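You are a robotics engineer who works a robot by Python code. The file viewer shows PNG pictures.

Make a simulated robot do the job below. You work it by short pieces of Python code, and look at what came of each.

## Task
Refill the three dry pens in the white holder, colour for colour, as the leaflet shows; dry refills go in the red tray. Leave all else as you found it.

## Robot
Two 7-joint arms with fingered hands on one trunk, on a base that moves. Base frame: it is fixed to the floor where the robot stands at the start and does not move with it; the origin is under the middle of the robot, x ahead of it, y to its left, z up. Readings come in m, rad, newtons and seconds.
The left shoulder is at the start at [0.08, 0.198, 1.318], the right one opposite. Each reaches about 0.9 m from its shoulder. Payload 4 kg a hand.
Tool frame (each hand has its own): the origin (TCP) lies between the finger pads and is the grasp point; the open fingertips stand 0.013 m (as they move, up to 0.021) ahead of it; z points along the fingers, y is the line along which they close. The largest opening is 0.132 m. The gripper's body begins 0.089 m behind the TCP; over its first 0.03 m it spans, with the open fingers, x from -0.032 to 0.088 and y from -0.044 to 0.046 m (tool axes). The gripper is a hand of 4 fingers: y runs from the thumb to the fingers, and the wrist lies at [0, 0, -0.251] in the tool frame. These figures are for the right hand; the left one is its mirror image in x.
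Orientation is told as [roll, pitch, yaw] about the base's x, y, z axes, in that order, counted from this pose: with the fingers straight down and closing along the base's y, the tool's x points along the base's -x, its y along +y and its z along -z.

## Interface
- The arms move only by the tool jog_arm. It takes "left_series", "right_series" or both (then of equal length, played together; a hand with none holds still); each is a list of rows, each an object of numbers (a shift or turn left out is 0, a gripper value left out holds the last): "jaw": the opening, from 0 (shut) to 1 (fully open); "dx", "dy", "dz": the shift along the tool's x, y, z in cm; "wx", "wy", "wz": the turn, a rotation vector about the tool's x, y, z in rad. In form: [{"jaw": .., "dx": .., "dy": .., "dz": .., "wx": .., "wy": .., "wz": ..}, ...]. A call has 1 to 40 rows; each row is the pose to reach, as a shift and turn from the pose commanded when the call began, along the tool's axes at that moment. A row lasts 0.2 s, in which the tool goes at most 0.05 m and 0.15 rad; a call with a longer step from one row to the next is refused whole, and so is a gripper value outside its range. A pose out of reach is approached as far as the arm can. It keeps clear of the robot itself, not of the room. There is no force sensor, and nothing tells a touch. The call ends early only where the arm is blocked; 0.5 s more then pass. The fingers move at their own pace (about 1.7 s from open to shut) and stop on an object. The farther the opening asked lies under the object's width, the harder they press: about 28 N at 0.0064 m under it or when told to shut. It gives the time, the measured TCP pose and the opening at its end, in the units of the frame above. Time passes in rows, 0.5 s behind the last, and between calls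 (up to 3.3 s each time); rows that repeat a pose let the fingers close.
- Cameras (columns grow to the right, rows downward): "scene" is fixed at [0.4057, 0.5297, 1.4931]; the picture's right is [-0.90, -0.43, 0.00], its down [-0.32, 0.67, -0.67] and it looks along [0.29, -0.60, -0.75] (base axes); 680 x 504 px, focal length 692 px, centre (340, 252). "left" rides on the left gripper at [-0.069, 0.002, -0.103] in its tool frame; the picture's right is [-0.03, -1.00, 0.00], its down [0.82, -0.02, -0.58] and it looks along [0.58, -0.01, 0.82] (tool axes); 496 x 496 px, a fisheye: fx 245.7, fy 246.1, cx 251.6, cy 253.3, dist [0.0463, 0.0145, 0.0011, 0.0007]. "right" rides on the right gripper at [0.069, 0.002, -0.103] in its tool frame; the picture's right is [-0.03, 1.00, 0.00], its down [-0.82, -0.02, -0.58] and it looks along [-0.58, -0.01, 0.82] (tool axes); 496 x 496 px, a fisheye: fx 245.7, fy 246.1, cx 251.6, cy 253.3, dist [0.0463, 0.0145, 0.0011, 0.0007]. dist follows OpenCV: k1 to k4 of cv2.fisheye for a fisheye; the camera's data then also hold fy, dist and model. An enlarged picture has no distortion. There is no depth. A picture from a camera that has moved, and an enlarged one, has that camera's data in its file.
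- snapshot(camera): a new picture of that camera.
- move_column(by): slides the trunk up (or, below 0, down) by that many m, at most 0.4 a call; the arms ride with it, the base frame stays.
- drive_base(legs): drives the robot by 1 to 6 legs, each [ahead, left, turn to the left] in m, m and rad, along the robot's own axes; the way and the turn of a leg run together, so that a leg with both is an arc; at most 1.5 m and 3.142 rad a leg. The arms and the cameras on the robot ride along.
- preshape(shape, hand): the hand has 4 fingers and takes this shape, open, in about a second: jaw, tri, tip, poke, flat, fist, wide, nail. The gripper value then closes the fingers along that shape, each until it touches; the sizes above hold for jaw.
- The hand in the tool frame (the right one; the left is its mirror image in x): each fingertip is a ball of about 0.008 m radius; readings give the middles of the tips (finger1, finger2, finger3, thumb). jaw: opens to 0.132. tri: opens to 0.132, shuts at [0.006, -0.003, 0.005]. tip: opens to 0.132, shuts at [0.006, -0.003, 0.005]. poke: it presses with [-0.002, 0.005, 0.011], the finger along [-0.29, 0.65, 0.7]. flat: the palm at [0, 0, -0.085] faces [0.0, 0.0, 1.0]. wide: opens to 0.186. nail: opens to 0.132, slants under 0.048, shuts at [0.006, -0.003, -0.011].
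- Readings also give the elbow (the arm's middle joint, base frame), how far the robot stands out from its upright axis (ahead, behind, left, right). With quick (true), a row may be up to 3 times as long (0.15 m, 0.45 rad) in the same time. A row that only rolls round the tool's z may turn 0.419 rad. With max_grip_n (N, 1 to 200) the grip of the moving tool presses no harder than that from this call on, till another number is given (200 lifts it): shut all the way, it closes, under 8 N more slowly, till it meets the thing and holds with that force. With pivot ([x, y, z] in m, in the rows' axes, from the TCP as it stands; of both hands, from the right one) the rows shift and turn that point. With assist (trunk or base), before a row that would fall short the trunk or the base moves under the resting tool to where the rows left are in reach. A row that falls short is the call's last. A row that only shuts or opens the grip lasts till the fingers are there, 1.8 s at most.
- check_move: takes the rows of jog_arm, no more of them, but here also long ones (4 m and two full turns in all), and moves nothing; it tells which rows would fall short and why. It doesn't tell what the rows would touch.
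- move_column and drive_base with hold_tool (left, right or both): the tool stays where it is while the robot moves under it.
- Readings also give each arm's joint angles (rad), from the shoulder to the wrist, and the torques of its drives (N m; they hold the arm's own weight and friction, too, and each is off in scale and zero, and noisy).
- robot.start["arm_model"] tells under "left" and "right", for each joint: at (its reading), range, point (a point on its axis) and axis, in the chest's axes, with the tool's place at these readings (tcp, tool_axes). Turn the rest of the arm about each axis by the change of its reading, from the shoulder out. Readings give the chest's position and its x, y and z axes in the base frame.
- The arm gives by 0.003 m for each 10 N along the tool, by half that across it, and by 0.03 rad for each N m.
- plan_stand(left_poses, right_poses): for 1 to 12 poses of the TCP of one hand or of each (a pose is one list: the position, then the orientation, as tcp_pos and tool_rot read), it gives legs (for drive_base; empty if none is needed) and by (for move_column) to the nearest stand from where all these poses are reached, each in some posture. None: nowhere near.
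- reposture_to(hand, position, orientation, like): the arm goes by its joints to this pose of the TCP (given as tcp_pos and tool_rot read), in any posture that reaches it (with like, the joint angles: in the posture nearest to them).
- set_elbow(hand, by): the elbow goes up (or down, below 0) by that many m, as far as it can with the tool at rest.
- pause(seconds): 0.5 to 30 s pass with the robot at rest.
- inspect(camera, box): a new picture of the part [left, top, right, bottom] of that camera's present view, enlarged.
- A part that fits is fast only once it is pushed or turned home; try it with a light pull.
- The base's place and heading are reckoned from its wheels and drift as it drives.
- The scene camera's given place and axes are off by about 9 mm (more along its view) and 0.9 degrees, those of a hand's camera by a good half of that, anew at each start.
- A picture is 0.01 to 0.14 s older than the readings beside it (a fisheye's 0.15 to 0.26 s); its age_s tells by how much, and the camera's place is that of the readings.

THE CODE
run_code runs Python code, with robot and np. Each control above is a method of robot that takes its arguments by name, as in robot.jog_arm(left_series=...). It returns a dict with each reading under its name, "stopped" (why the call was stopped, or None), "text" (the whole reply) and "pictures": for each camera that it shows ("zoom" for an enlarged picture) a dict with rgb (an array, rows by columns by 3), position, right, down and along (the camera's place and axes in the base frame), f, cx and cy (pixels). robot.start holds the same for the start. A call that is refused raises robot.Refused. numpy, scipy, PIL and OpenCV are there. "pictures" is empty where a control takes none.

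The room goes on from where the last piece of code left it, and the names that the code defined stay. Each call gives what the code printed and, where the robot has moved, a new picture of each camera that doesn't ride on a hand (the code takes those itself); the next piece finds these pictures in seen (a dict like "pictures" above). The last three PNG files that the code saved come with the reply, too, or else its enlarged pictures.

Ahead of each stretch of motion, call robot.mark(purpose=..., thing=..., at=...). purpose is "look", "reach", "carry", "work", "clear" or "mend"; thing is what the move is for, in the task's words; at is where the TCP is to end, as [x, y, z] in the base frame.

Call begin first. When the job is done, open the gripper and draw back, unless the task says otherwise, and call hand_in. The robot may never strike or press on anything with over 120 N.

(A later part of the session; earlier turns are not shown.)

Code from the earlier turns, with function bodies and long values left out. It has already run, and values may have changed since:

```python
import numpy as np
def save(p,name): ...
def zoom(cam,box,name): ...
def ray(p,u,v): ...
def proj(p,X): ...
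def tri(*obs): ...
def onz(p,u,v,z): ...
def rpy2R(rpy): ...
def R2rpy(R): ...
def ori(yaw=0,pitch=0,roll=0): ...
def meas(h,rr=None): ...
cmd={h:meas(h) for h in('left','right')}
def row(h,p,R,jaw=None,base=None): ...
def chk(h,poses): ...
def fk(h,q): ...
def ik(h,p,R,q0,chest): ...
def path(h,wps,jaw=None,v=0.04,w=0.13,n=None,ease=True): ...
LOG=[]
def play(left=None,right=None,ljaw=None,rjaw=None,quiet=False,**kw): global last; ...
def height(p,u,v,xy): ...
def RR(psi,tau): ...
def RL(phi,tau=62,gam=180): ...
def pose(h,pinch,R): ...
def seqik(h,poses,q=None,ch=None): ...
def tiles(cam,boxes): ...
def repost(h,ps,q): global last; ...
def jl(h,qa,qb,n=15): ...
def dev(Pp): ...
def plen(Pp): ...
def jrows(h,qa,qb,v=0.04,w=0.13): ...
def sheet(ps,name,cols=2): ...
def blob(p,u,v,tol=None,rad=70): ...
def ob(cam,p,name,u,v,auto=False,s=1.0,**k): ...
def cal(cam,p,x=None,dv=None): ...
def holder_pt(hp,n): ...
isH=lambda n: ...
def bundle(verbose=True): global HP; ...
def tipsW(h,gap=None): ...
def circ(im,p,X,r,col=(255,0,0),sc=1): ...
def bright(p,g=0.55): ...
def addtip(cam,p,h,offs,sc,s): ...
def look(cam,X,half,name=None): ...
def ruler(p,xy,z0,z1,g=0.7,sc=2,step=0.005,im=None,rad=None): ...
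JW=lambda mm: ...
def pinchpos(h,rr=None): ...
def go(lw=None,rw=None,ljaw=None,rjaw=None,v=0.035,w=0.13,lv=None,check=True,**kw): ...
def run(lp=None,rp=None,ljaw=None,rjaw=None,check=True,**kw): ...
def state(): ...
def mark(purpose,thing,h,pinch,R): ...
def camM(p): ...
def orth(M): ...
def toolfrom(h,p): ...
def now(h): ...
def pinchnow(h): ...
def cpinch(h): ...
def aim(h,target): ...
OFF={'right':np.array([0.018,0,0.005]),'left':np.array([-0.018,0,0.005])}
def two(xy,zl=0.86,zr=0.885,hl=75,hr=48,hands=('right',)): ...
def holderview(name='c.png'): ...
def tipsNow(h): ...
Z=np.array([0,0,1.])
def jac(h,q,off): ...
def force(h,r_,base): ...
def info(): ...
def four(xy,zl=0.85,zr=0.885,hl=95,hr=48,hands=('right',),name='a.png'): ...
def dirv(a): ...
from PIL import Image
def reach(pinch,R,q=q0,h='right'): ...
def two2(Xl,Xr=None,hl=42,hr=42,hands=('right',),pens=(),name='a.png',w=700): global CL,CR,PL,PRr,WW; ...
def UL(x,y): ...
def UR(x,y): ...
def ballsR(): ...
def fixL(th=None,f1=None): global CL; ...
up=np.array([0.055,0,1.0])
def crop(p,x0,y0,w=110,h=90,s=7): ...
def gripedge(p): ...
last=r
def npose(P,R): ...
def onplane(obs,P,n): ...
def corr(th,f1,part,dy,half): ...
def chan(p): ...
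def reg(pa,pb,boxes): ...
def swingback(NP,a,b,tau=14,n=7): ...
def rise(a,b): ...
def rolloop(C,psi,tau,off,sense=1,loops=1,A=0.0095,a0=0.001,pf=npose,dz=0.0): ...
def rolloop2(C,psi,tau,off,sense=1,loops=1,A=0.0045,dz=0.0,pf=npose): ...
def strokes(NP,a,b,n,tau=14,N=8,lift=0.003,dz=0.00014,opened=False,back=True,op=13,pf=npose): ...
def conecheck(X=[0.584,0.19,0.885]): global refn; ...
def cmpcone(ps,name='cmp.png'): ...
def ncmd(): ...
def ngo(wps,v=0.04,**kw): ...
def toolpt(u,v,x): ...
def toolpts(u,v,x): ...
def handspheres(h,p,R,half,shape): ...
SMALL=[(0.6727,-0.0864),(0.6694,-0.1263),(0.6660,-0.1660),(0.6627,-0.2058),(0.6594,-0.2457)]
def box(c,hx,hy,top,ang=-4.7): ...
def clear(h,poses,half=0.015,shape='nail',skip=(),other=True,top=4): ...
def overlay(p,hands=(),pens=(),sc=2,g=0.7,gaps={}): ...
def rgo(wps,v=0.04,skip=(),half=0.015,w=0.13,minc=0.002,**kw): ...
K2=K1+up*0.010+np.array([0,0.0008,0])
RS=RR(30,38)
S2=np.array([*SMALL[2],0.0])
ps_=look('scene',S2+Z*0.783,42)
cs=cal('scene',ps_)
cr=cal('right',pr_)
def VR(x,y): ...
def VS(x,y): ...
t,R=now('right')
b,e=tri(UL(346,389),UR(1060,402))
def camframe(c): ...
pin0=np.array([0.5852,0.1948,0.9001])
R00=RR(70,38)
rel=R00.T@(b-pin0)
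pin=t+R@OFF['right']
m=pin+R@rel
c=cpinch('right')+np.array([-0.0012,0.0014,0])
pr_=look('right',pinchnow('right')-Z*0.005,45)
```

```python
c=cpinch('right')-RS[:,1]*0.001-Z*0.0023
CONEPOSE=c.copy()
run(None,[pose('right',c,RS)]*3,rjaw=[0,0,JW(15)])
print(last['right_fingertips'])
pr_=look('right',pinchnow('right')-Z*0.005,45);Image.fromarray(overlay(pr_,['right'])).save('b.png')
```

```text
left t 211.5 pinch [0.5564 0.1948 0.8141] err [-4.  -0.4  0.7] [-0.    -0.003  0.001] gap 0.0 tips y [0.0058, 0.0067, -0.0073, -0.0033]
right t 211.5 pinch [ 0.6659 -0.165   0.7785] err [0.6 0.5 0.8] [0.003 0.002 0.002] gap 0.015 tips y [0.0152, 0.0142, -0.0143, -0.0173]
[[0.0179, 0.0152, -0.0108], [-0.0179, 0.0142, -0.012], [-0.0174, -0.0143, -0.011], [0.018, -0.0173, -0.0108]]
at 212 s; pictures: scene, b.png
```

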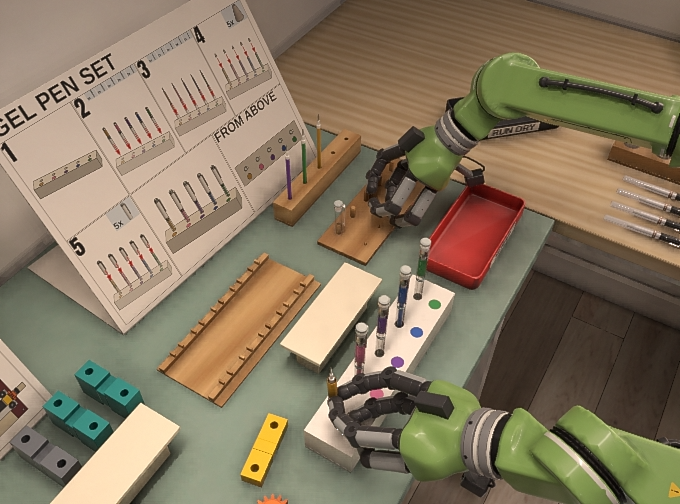

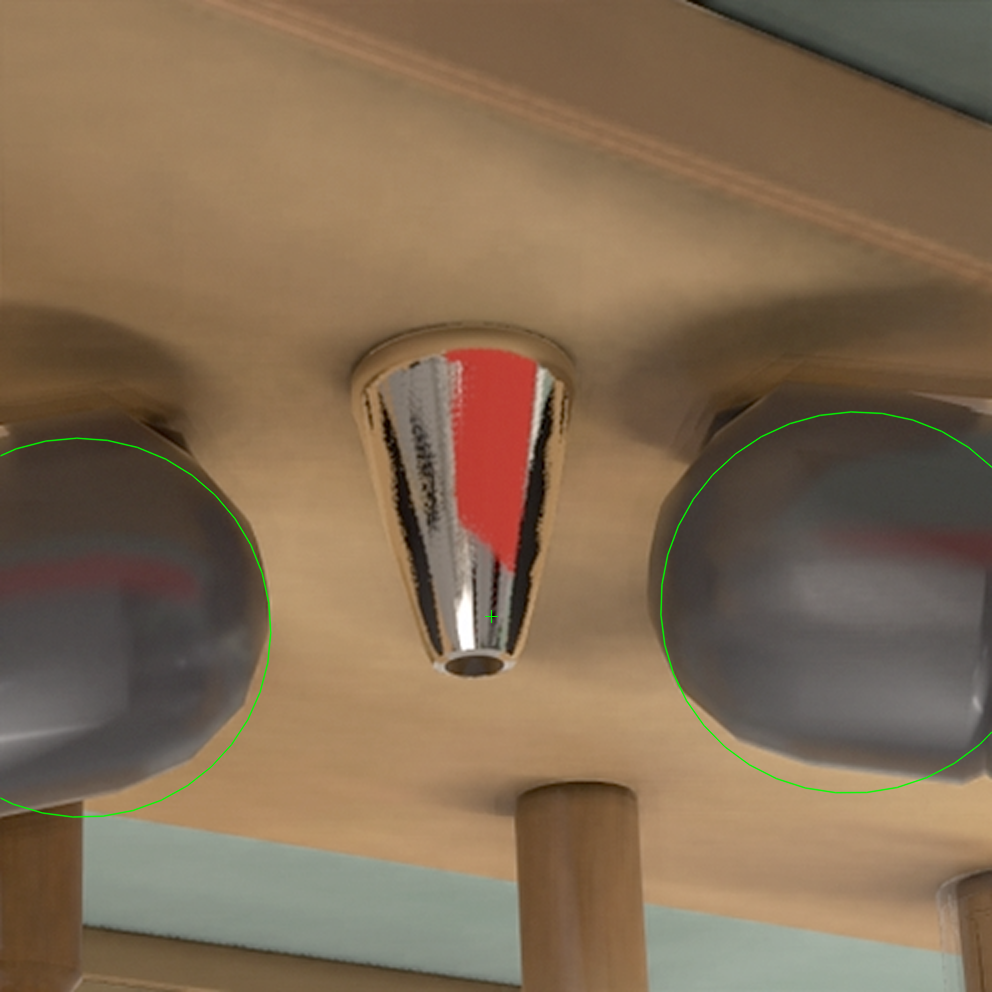

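```python
cr=cal('right',pr_);CONEXY=onz(cr,463/2,381/2,0.7690);print(CONEXY,pinchnow('right'))
RD=RR(55,45);D0=np.array([0.5862,0.1932,0.8900])
c=cpinch('right')
mark('reach','dry orange refill','right',D0,RD)
rgo([(c+Z*0.025,RS),([0.66,-0.13,0.86],RR(33,39)),([0.645,0.0,0.93],RR(42,41)),([0.61,0.16,0.94],RR(52,44)),(D0+Z*0.022,RD),(D0+Z*0.005,RD),(D0,RD)],skip=('orange','S2','board'),rjaw=JW(12))
BR=np.array(last['right_joint torques'])
two2([0.586,0.193,0.888],hl=42,hr=45,name='a.png')
```

```text
[ 0.6638 -0.1675  0.769 ] [ 0.6657 -0.1655  0.7786]
other hand 19(workF0,row 15); pink 20(workT2,row 15); P3 20(workT0,row 0); pink clip 24(workT2,row 15)
left t 215.9 pinch [0.5564 0.1951 0.8141] err [-4.  -0.1  0.7] [-0.001 -0.003  0.   ] gap 0.0 tips y [0.0058, 0.0067, -0.0073, -0.0033]
right t 215.9 pinch [0.5852 0.1936 0.8898] err [-1.   0.4 -0.2] [-0.003 -0.002 -0.002] gap 0.0129 tips y [0.0138, 0.0142, -0.0145, -0.0142]
at 216 s; pictures: scene, a.png
```

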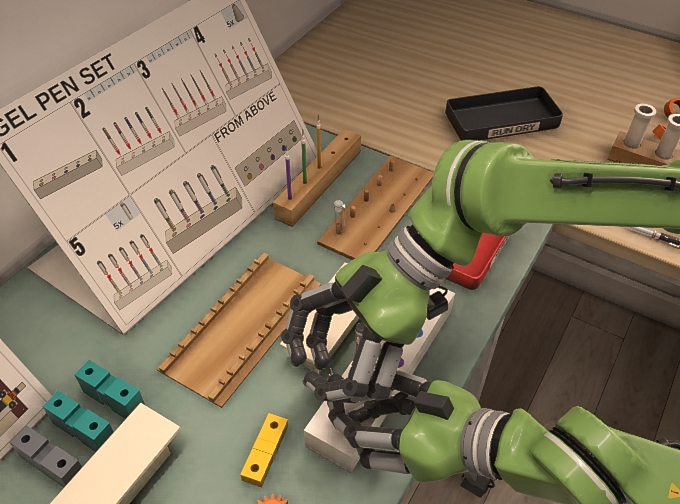

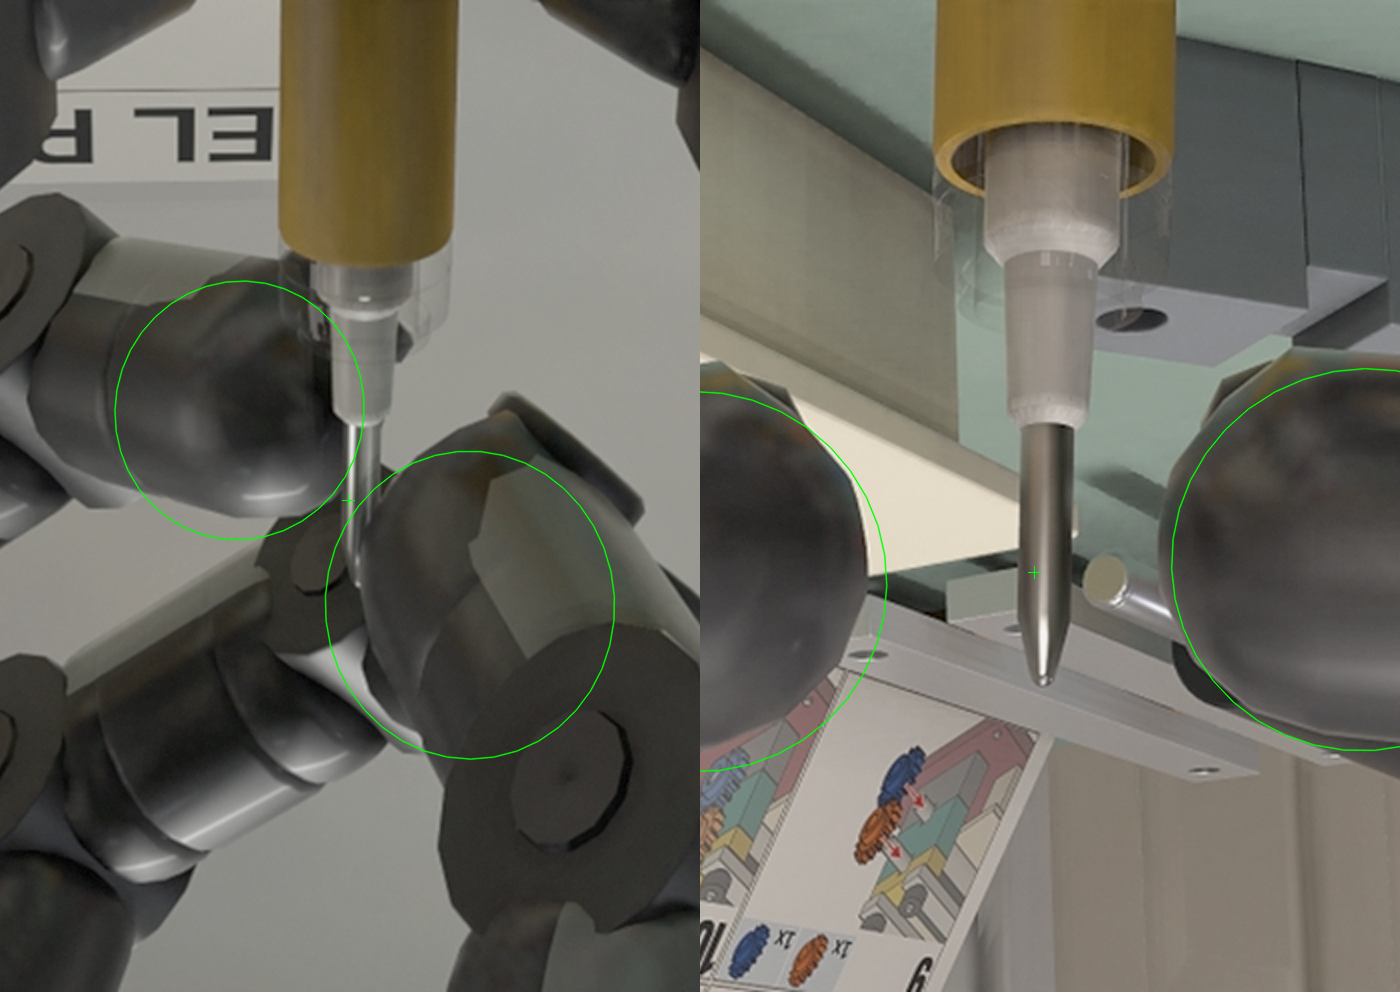

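```python
D1=D0+np.array([-0.0018,-0.0006,-0.0005])
mark('carry','dry orange refill: draw it out','right',D1+up*0.125,RD)
rp=[pose('right',D1,RD)]*2+[pose('right',D1+up*s,RD) for s in(0.004,0.012)]
run(None,rp,rjaw=[JW(12),0],max_grip_n=2.5)
info()
two2([0.586,0.193,0.895],hl=42,hr=45,name='a.png',hands=())
pt=look('scene',[0.545,-0.17,0.78],65);ct_=cal('scene',pt)
Image.fromarray(overlay(pt)).save('b.png')
```

```text
left t 217.8 pinch [0.5564 0.195  0.8141] err [-4.  -0.2  0.7] [-0.001 -0.003 -0.001] gap 0.0 tips y [0.0058, 0.0067, -0.007, -0.0033]
right t 217.8 pinch [0.5866 0.1913 0.903 ] err [ 1.6 -1.3  1.5] [-0.003 -0.002 -0.002] gap 0.0001 tips y [0.0052, 0.0069, -0.0069, -0.0067]
tips [ 5.8  6.3  6.7  5.8 -7.   6.4 -3.3  4.3] [  5.2 -12.5   6.9 -11.2  -6.9 -11.   -6.7 -11.1]
F L [ 4.  -0.3 -1.3] R [ 0.6 -0.3 -1.7]
[0.5574 0.1951 0.8149] [0.5862 0.1933 0.9009]
at 218 s; pictures: scene, a.png, b.png
```

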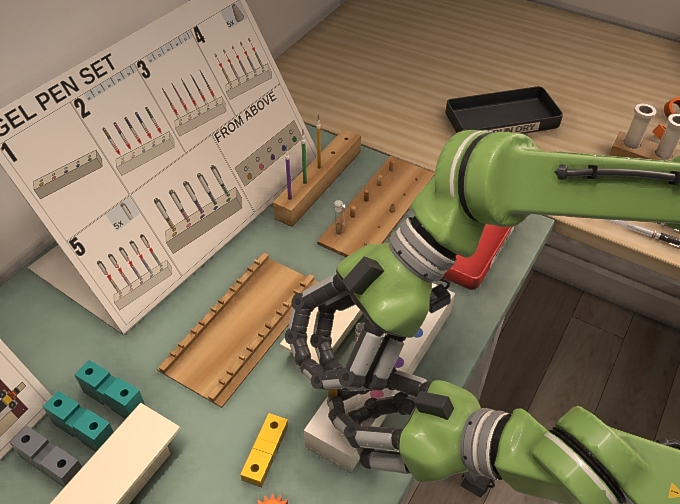

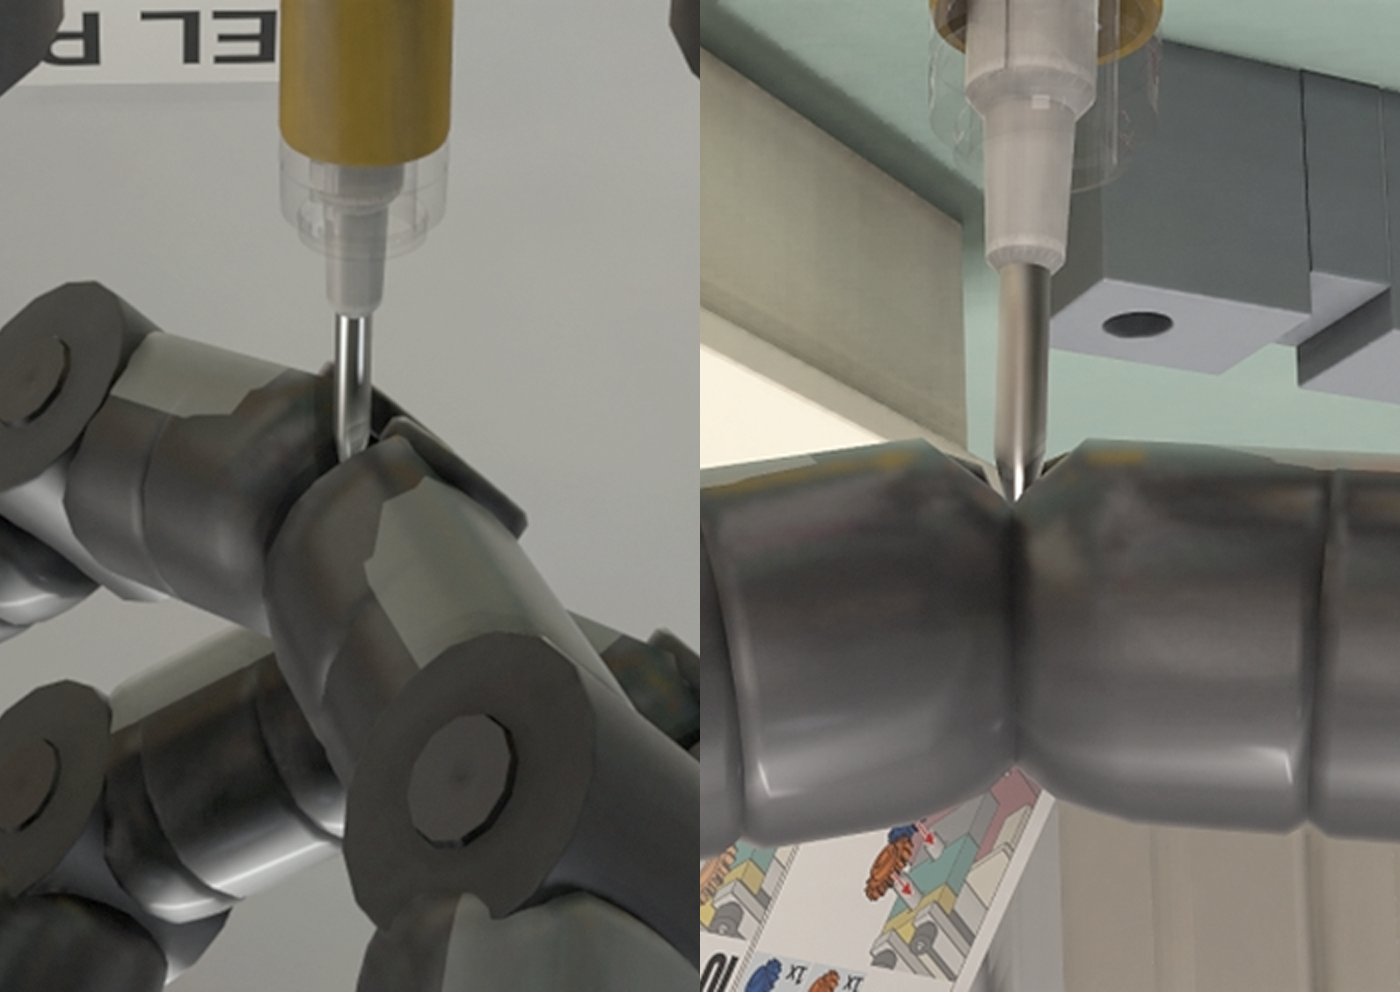

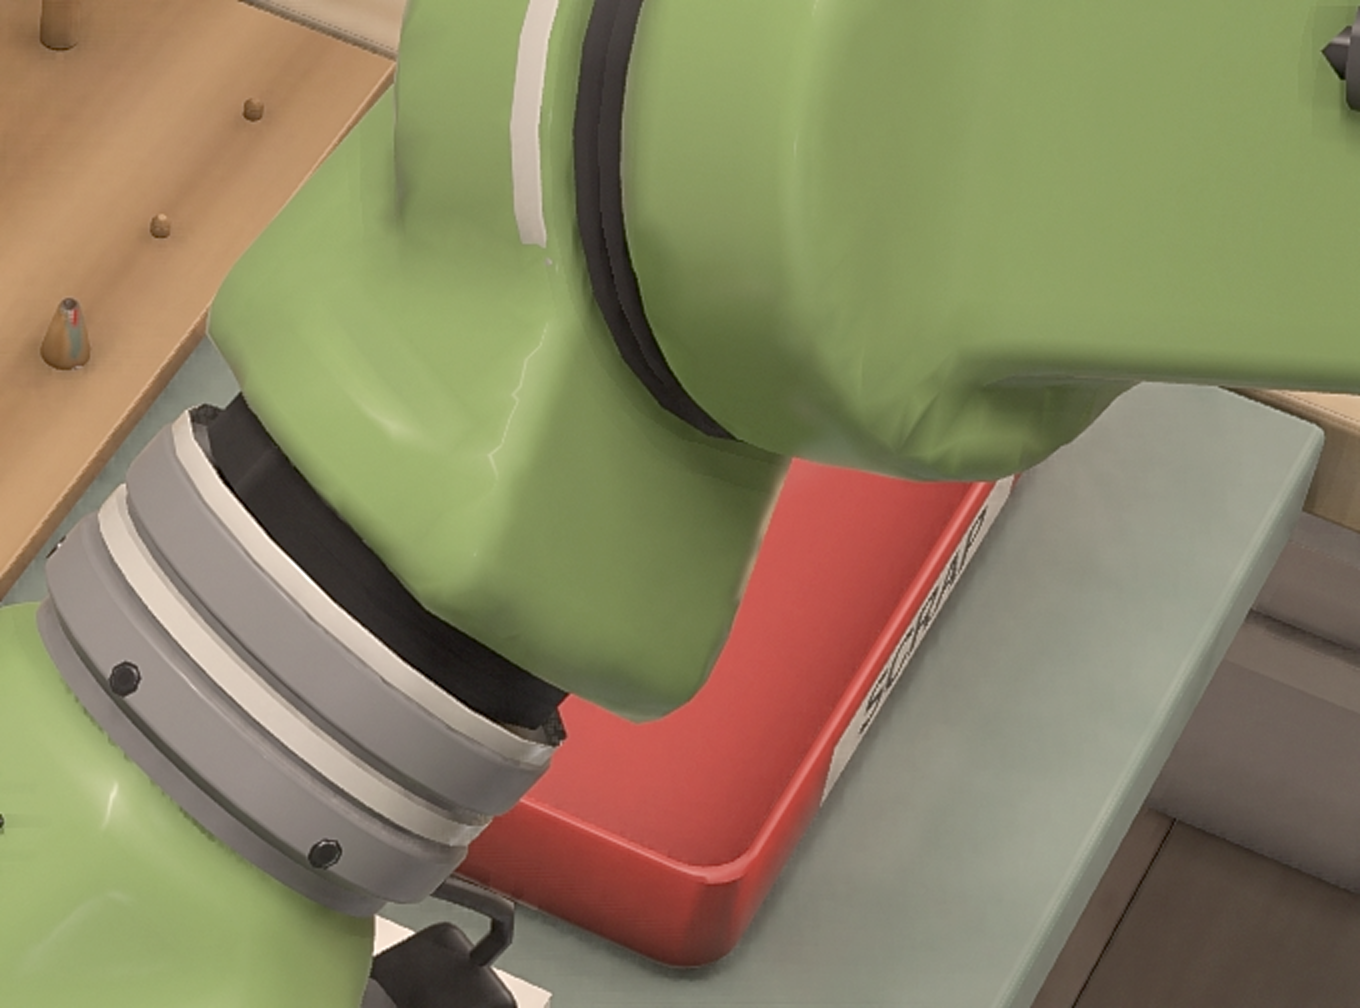

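```python
for psi in(50,58,66,75): print(psi,clear('right',[pose('right',D1,RR(psi,60))],skip=('orange',)),round(reach(D1,RR(psi,60),np.array(last['right_joint angles']))[1],3),round(reach(D1+up*0.125,RR(psi,60),np.array(last['right_joint angles']))[1],3))
```

```text
50 pink 7(workT2,row 0); pink clip 8(workT2,row 0); other hand 14(workF2,row 0); purple 19(workT2,row 0) 0.0 0.0
58 pink 11(workT2,row 0); pink clip 13(workT2,row 0); other hand 13(workF1,row 0); purple 16(palm,row 0) 0.0 0.0
66 other hand 14(workF2,row 0); purple 15(cam,row 0); purple clip 16(cam,row 0); pink 16(workT2,row 0) 0.0 0.0
75 purple clip 1(cam,row 0); purple 3(cam,row 0); blue 8(cam,row 0); other hand 12(workF1,row 0) 0.0 0.0
at 218 s; pictures: none, as the robot has not moved
```

```python
RD=RR(63,60);D2=np.array([0.5848,0.1926,0.8880])
mark('mend','dry orange refill: grip its neck','right',D2,RD)
rp=[cmd['right'],pose('right',D2+up*0.008,RR(59,52.5)),pose('right',D2+up*0.002,RD),pose('right',D2,RD),pose('right',D2,RD)]
print(clear('right',rp,skip=('orange',)))
run(None,rp,rjaw=JW(10))
two2([0.586,0.193,0.888],hl=42,hr=45,name='a.png')
```

```text
pink 14(workT2,row 3); purple 14(palm,row 3); other hand 14(workF2,row 3); pink clip 16(workT2,row 3)
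left t 219.7 pinch [0.5564 0.1952 0.8141] err [-4.  -0.   0.7] [-0.001 -0.003  0.   ] gap 0.0 tips y [0.0058, 0.0067, -0.007, -0.0033]
right t 219.7 pinch [0.5861 0.1929 0.8876] err [ 1.3  0.4 -0.5] [-0.006 -0.001 -0.002] gap 0.0085 tips y [0.0131, 0.0132, -0.0136, -0.0127]
at 220 s; pictures: scene, a.png
```

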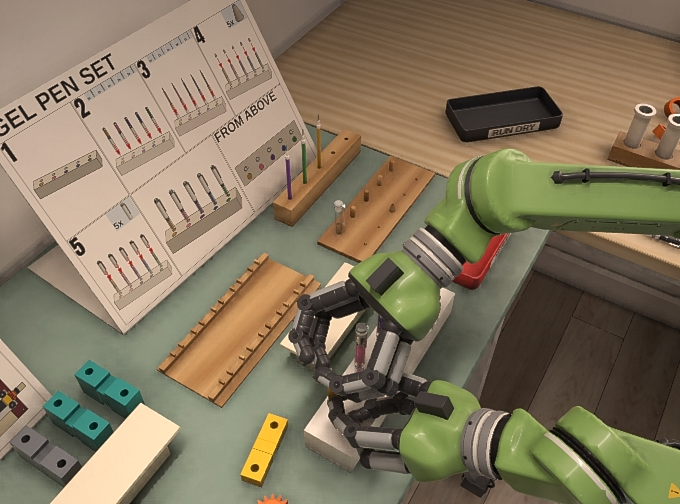

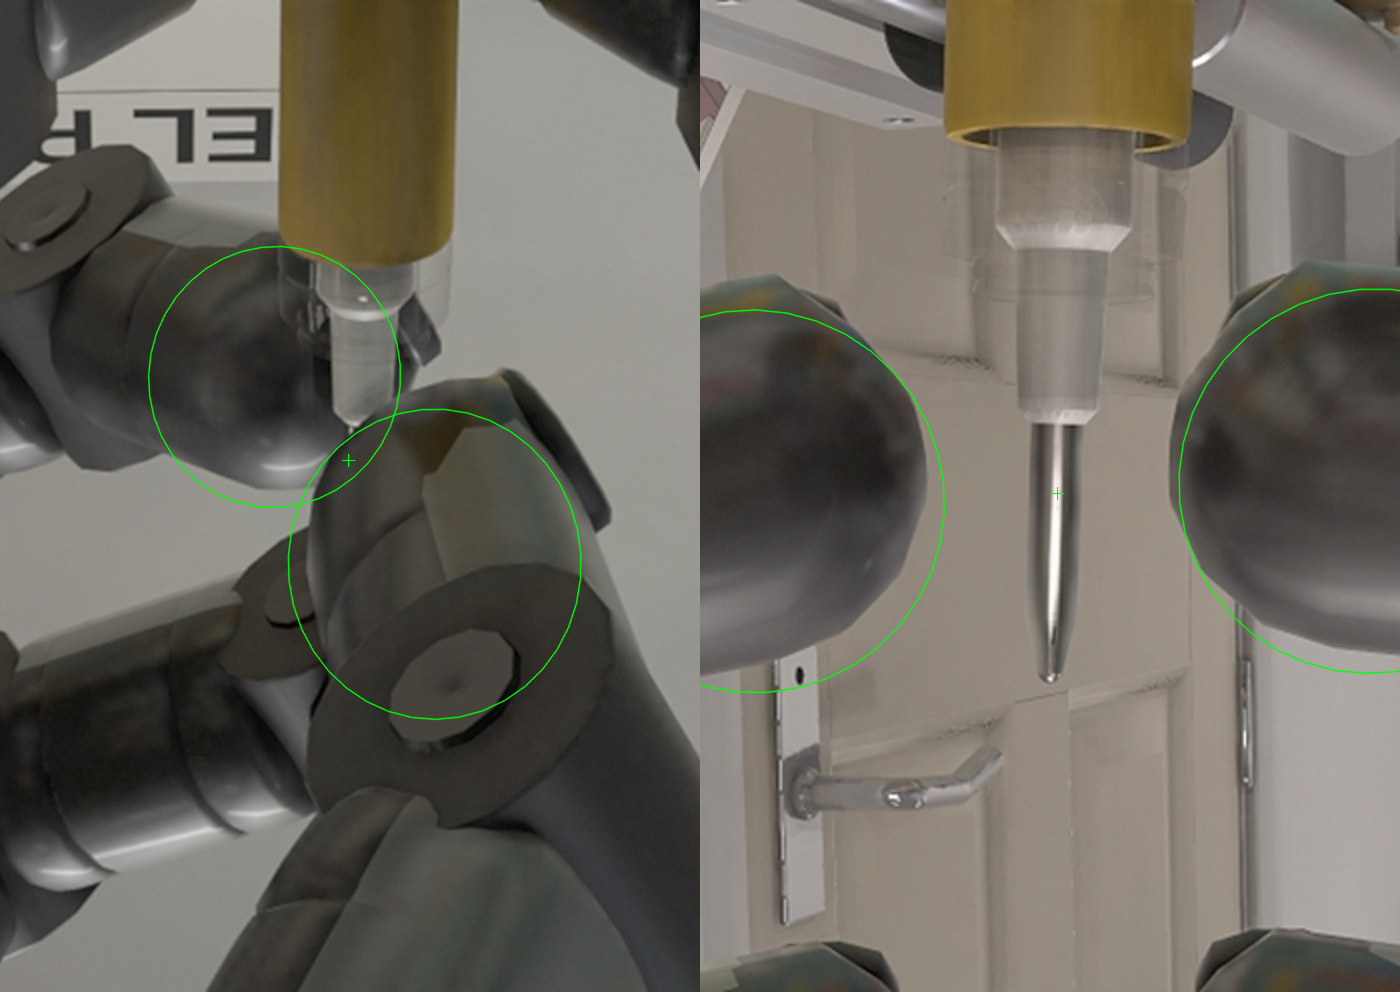

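```python
D3=D2+np.array([-0.0003,-0.0002,-0.001])
run(None,[pose('right',D3,RD)]*2,rjaw=[JW(10),0],max_grip_n=2)
info()
two2([0.586,0.193,0.888],hl=42,hr=45,name='a.png',hands=())
```

```text
left t 221.3 pinch [0.5564 0.195  0.8141] err [-4.  -0.2  0.7] [-0.001 -0.003 -0.001] gap 0.0 tips y [0.0058, 0.0067, -0.007, -0.0033]
right t 221.3 pinch [0.5838 0.1919 0.8878] err [-0.6 -0.5  0.7] [-0.006  0.001 -0.003] gap 0.0 tips y [0.0088, 0.0069, -0.0072, -0.0073]
tips [ 5.8  6.3  6.7  5.8 -7.   6.4 -3.3  4.3] [  8.8  -9.9   6.9 -11.3  -7.2 -10.9  -7.3 -11.3]
F L [ 4.4 -0.4 -1.5] R [-2.1 -1.5  1. ]
[0.5574 0.1951 0.8149] [0.5849 0.1917 0.8888]
at 221 s; pictures: scene, a.png
```

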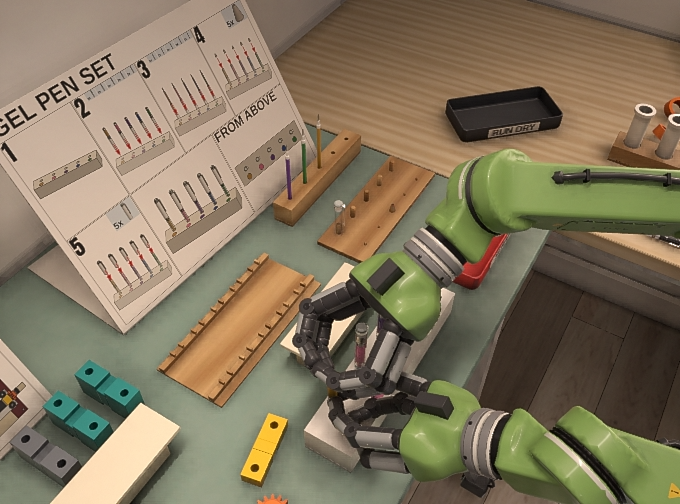

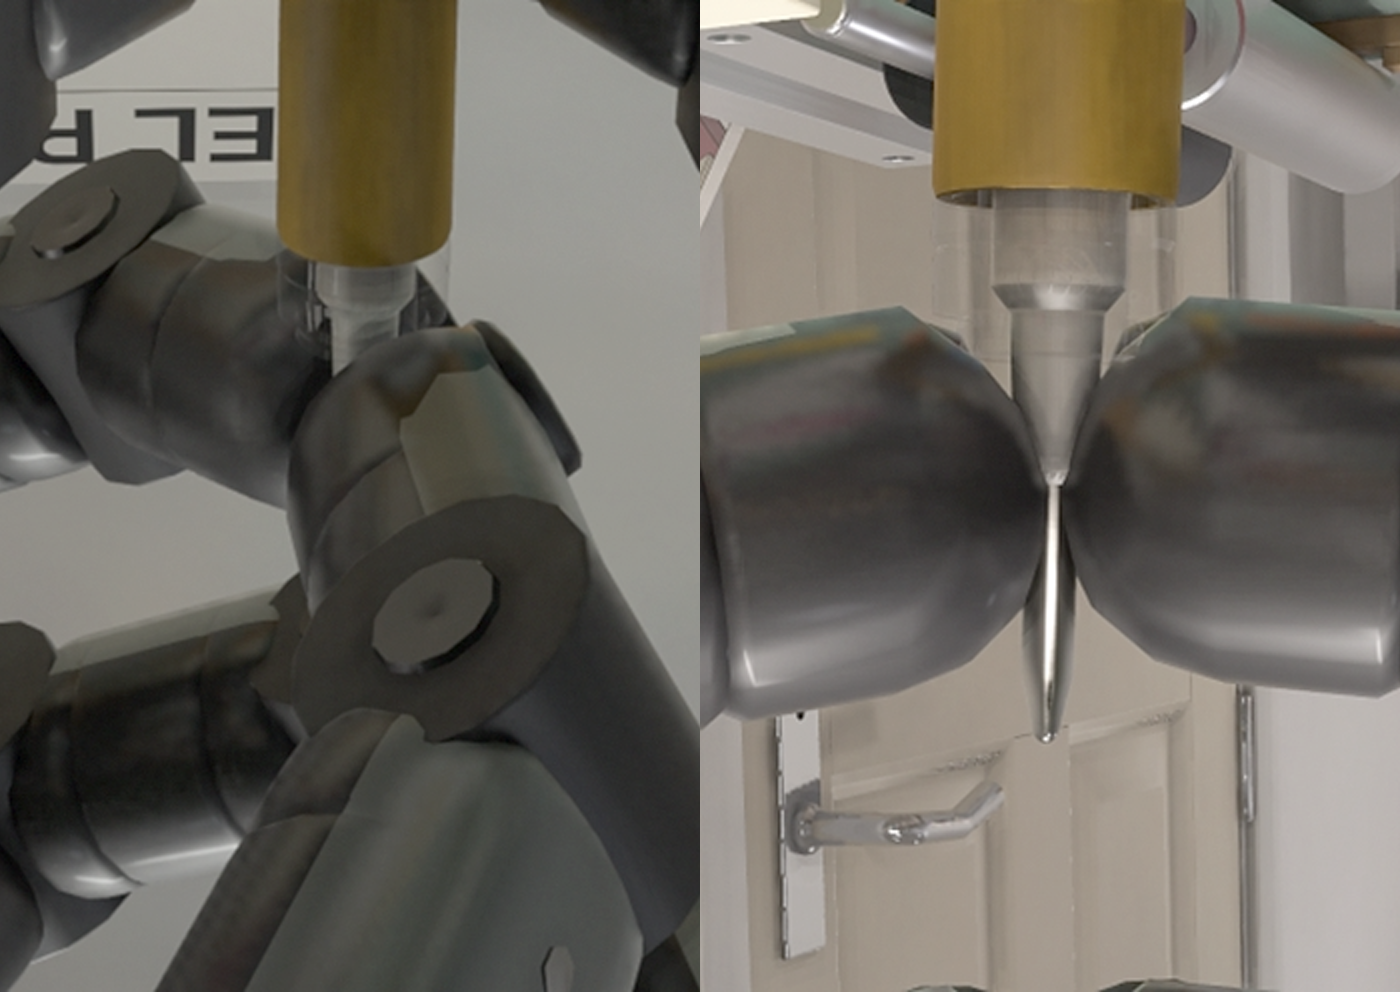

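```python
mark('carry','dry orange refill: draw it out','right',D3+up*0.125,RD)
run(None,[pose('right',D3+up*s,RD) for s in(0.002,0.005,0.008)],rjaw=0)
info()
two2([0.586,0.193,0.892],hl=42,hr=45,name='a.png',hands=())
```

```text
left t 222.2 pinch [0.5564 0.195  0.8141] err [-4.  -0.2  0.7] [-0.001 -0.003  0.   ] gap 0.0 tips y [0.0058, 0.0067, -0.007, -0.0033]
right t 222.2 pinch [0.5859 0.193  0.8952] err [0.9 0.7 0.1] [-0.006 -0.001 -0.002] gap 0.0 tips y [0.0068, 0.0069, -0.0072, -0.0065]
tips [ 5.8  6.3  6.7  5.8 -7.   6.4 -3.3  4.3] [  6.8 -10.8   6.9 -11.3  -7.2 -10.9  -6.5 -10.5]
F L [ 5.1 -0.3 -2.2] R [-0.1  0.3 -0.1]
[0.5574 0.1951 0.815 ] [0.587  0.1925 0.8947]
at 222 s; pictures: scene, a.png
```

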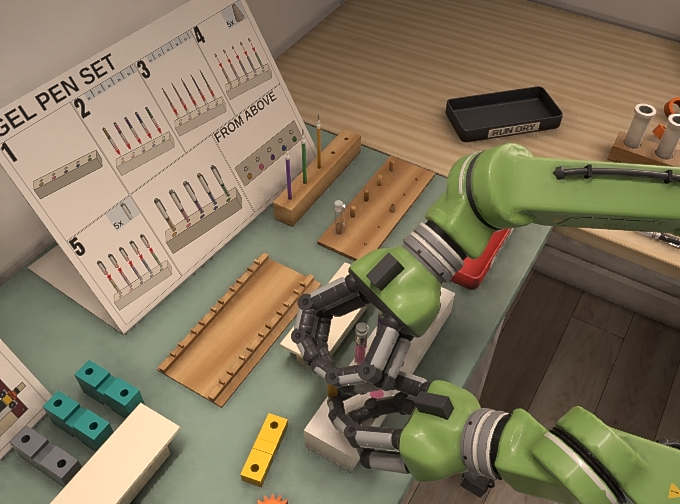

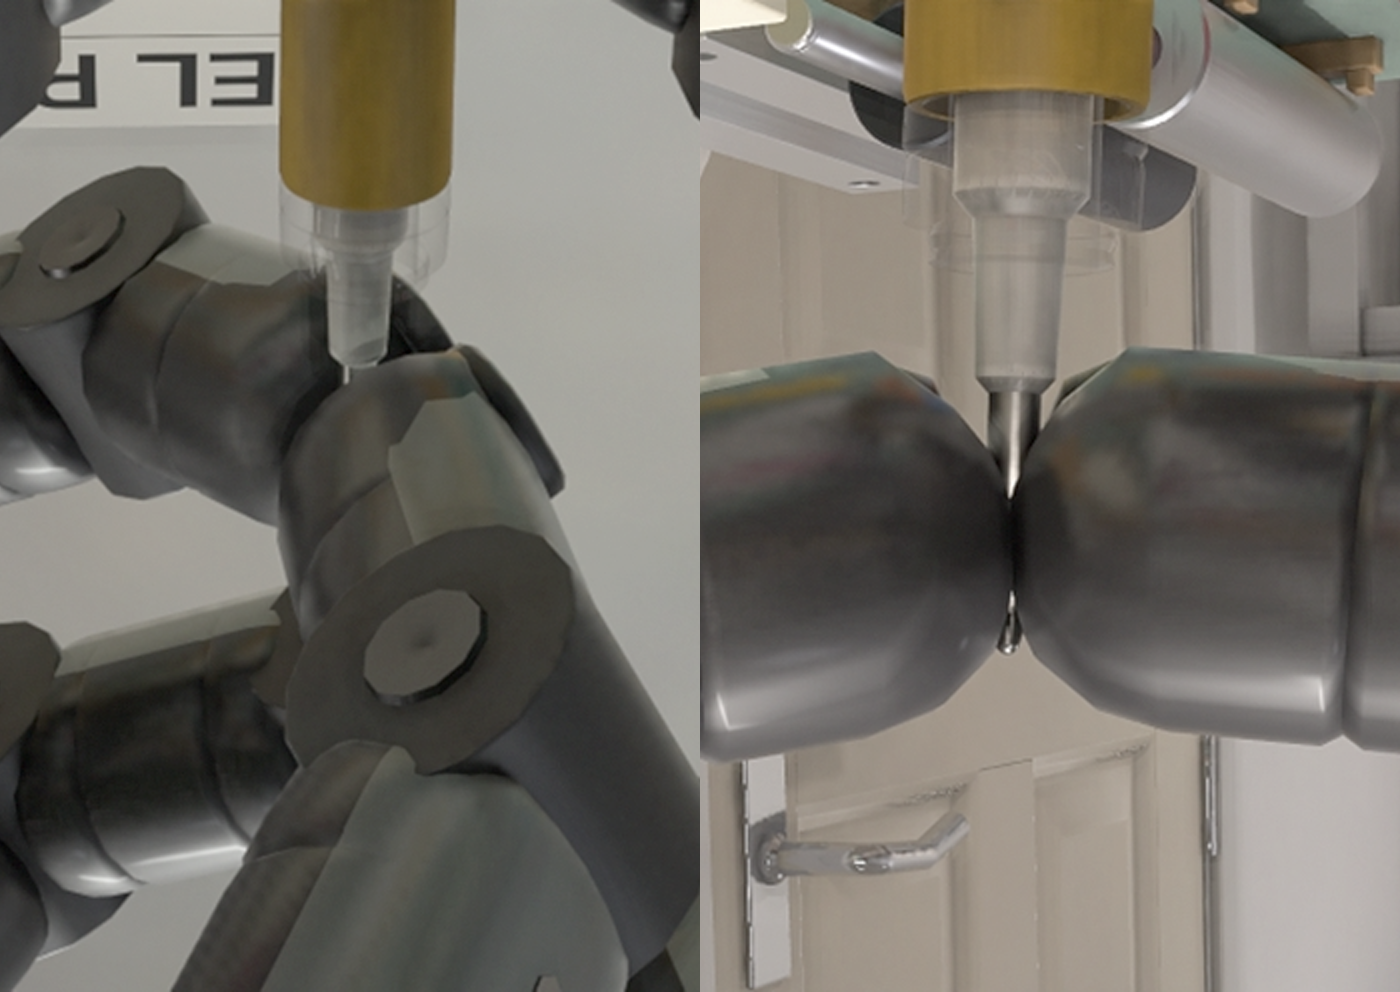

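```python
RN=RR(50,14)
# nail point: spigot top is 6.5 mm under the ball centre of the last closing
ND=D3+np.array([0.0012,0.0006,-0.0065+0.0030])
robot.mark(purpose='mend',thing='dry orange refill: nails on its neck',at=list(map(float,npose(ND,RN)[0])))
rp=[cmd['right']]+path('right',[npose(ND+Z*0.006,RR(54,28)),npose(ND,RN)],w=0.14)+[npose(ND,RN)]
print(clear('right',rp,skip=('orange',)))
run(None,rp,rjaw=JW(11))
BR=np.array(last['right_joint torques'])
two2([0.586,0.193,0.888],hl=42,hr=45,name='a.png',hands=())
```

```text
other hand 16(workF1,row 0); pink 18(workT2,row 0); purple 19(cam,row 0); pink clip 21(workT2,row 0)
left t 225.2 pinch [0.5564 0.1951 0.8141] err [-4.  -0.1  0.7] [-0.001 -0.003  0.   ] gap 0.0 tips y [0.0058, 0.0067, -0.0081, -0.0033]
right t 225.2 pinch [0.586  0.1918 0.8931] err [1.6 0.4 1.4] [ 0.002  0.001 -0.001] gap 0.0104 tips y [0.0147, 0.0129, -0.0122, -0.0132]
at 225 s; pictures: scene, a.png
```

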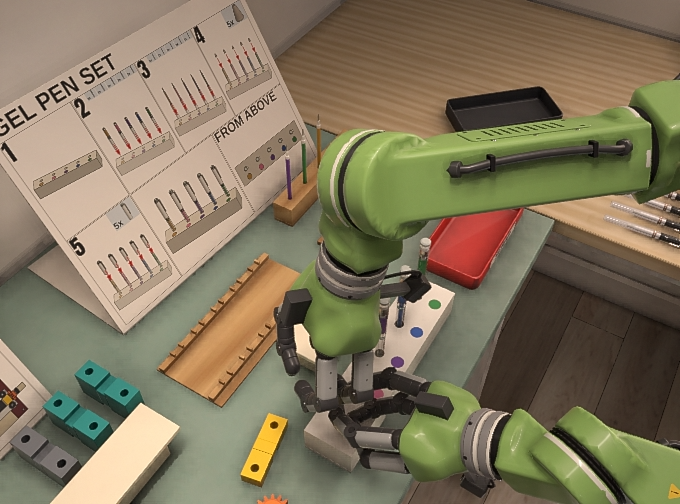

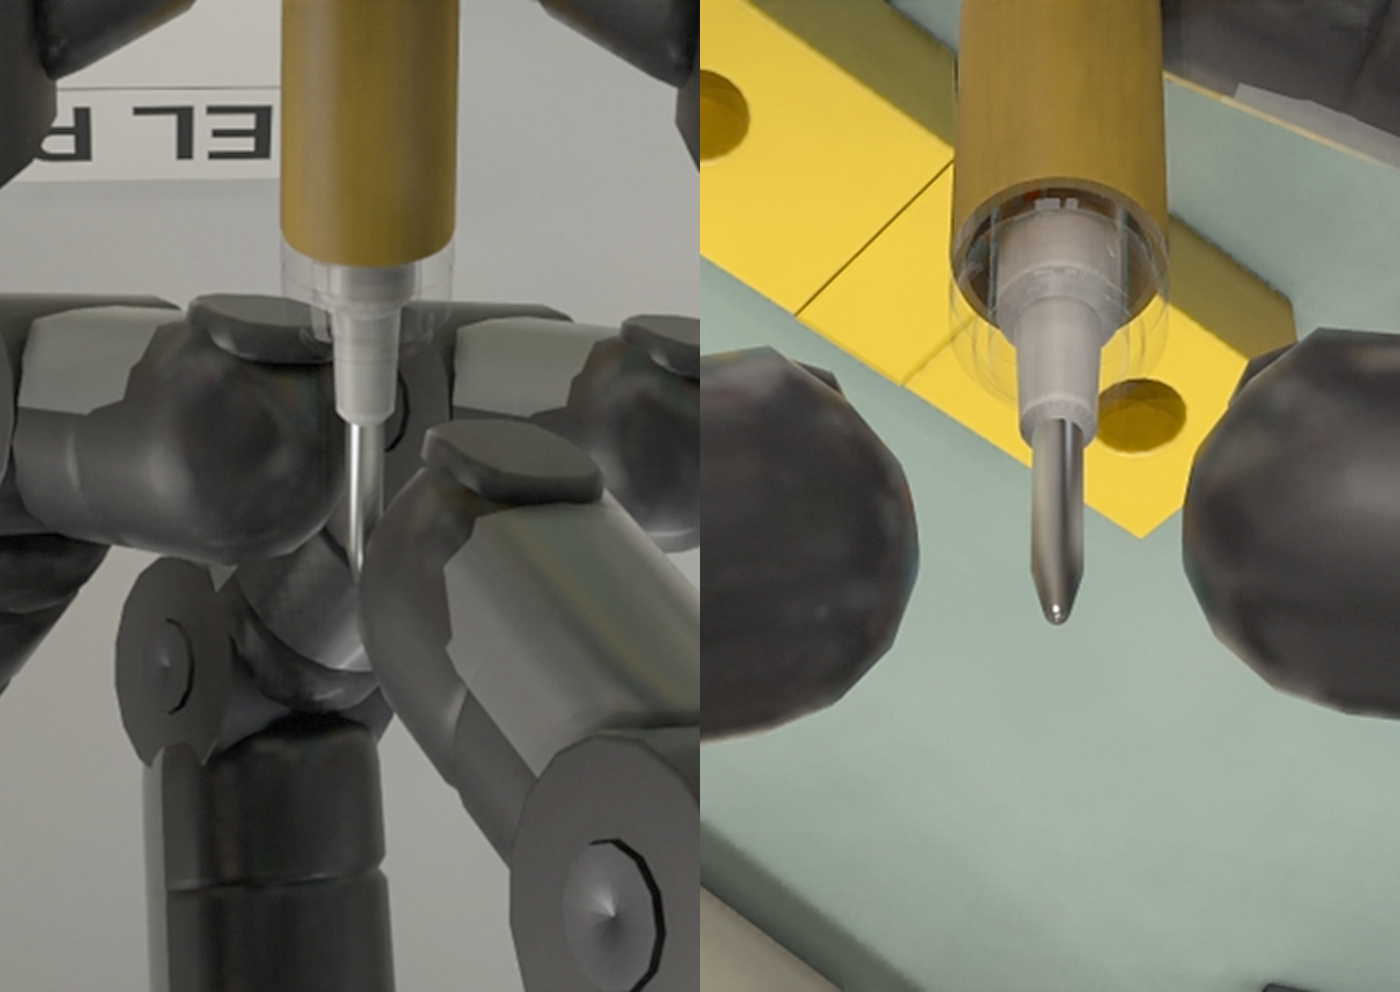

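```python
ND1=ND+np.array([-0.0007,-0.0005,-0.0013])
robot.mark(purpose='carry',thing='dry orange refill: draw it out',at=list(map(float,npose(ND1+up*0.125,RN)[0])))
run(None,[npose(ND1,RN)]*2,rjaw=[JW(11),0],max_grip_n=10)
info()
two2([0.586,0.193,0.888],hl=42,hr=45,name='b.png',hands=())
run(None,[npose(ND1+up*s,RN) for s in(0.003,0.006)],rjaw=0)
info()
two2([0.586,0.193,0.892],hl=42,hr=45,name='a.png',hands=())
```

```text
left t 226.5 pinch [0.5566 0.1953 0.8141] err [-3.9  0.1  0.7] [-0.002 -0.005 -0.001] gap 0.0 tips y [0.0058, 0.0067, -0.0073, -0.0033]
right t 226.5 pinch [0.5843 0.1919 0.8899] err [ 0.7  1.  -0.5] [ 0.003 -0.    -0.001] gap 0.0 tips y [0.0067, 0.0061, -0.0068, -0.0075]
tips [ 5.8  6.3  6.7  5.8 -7.3  5.9 -3.3  4.3] [  6.7 -10.3   6.1 -11.9  -6.8 -12.2  -7.5 -12.2]
F L [ 5.2 -0.1 -2.3] R [ 0.4 -0.6  0.9]
[0.5575 0.1954 0.8149] [0.5846 0.192  0.8903]
left t 227.3 pinch [0.5565 0.1954 0.8141] err [-3.9  0.2  0.7] [-0.002 -0.003  0.001] gap 0.0 tips y [0.0058, 0.0067, -0.0077, -0.0033]
right t 227.3 pinch [0.5835 0.1919 0.8972] err [-0.4  1.   0.9] [ 0.003 -0.002 -0.002] gap 0.0 tips y [0.0067, 0.0061, -0.0068, -0.0073]
tips [ 5.8  6.3  6.7  5.8 -7.7  5.8 -3.3  4.3] [  6.7 -10.3   6.1 -11.9  -6.8 -12.2  -7.3 -11.5]
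F L [ 3.4  0.  -0.9] R [ 0.  -0.5  0.6]
[0.5575 0.1954 0.8149] [0.5845 0.1916 0.8976]
at 227 s; pictures: scene, b.png, a.png
```

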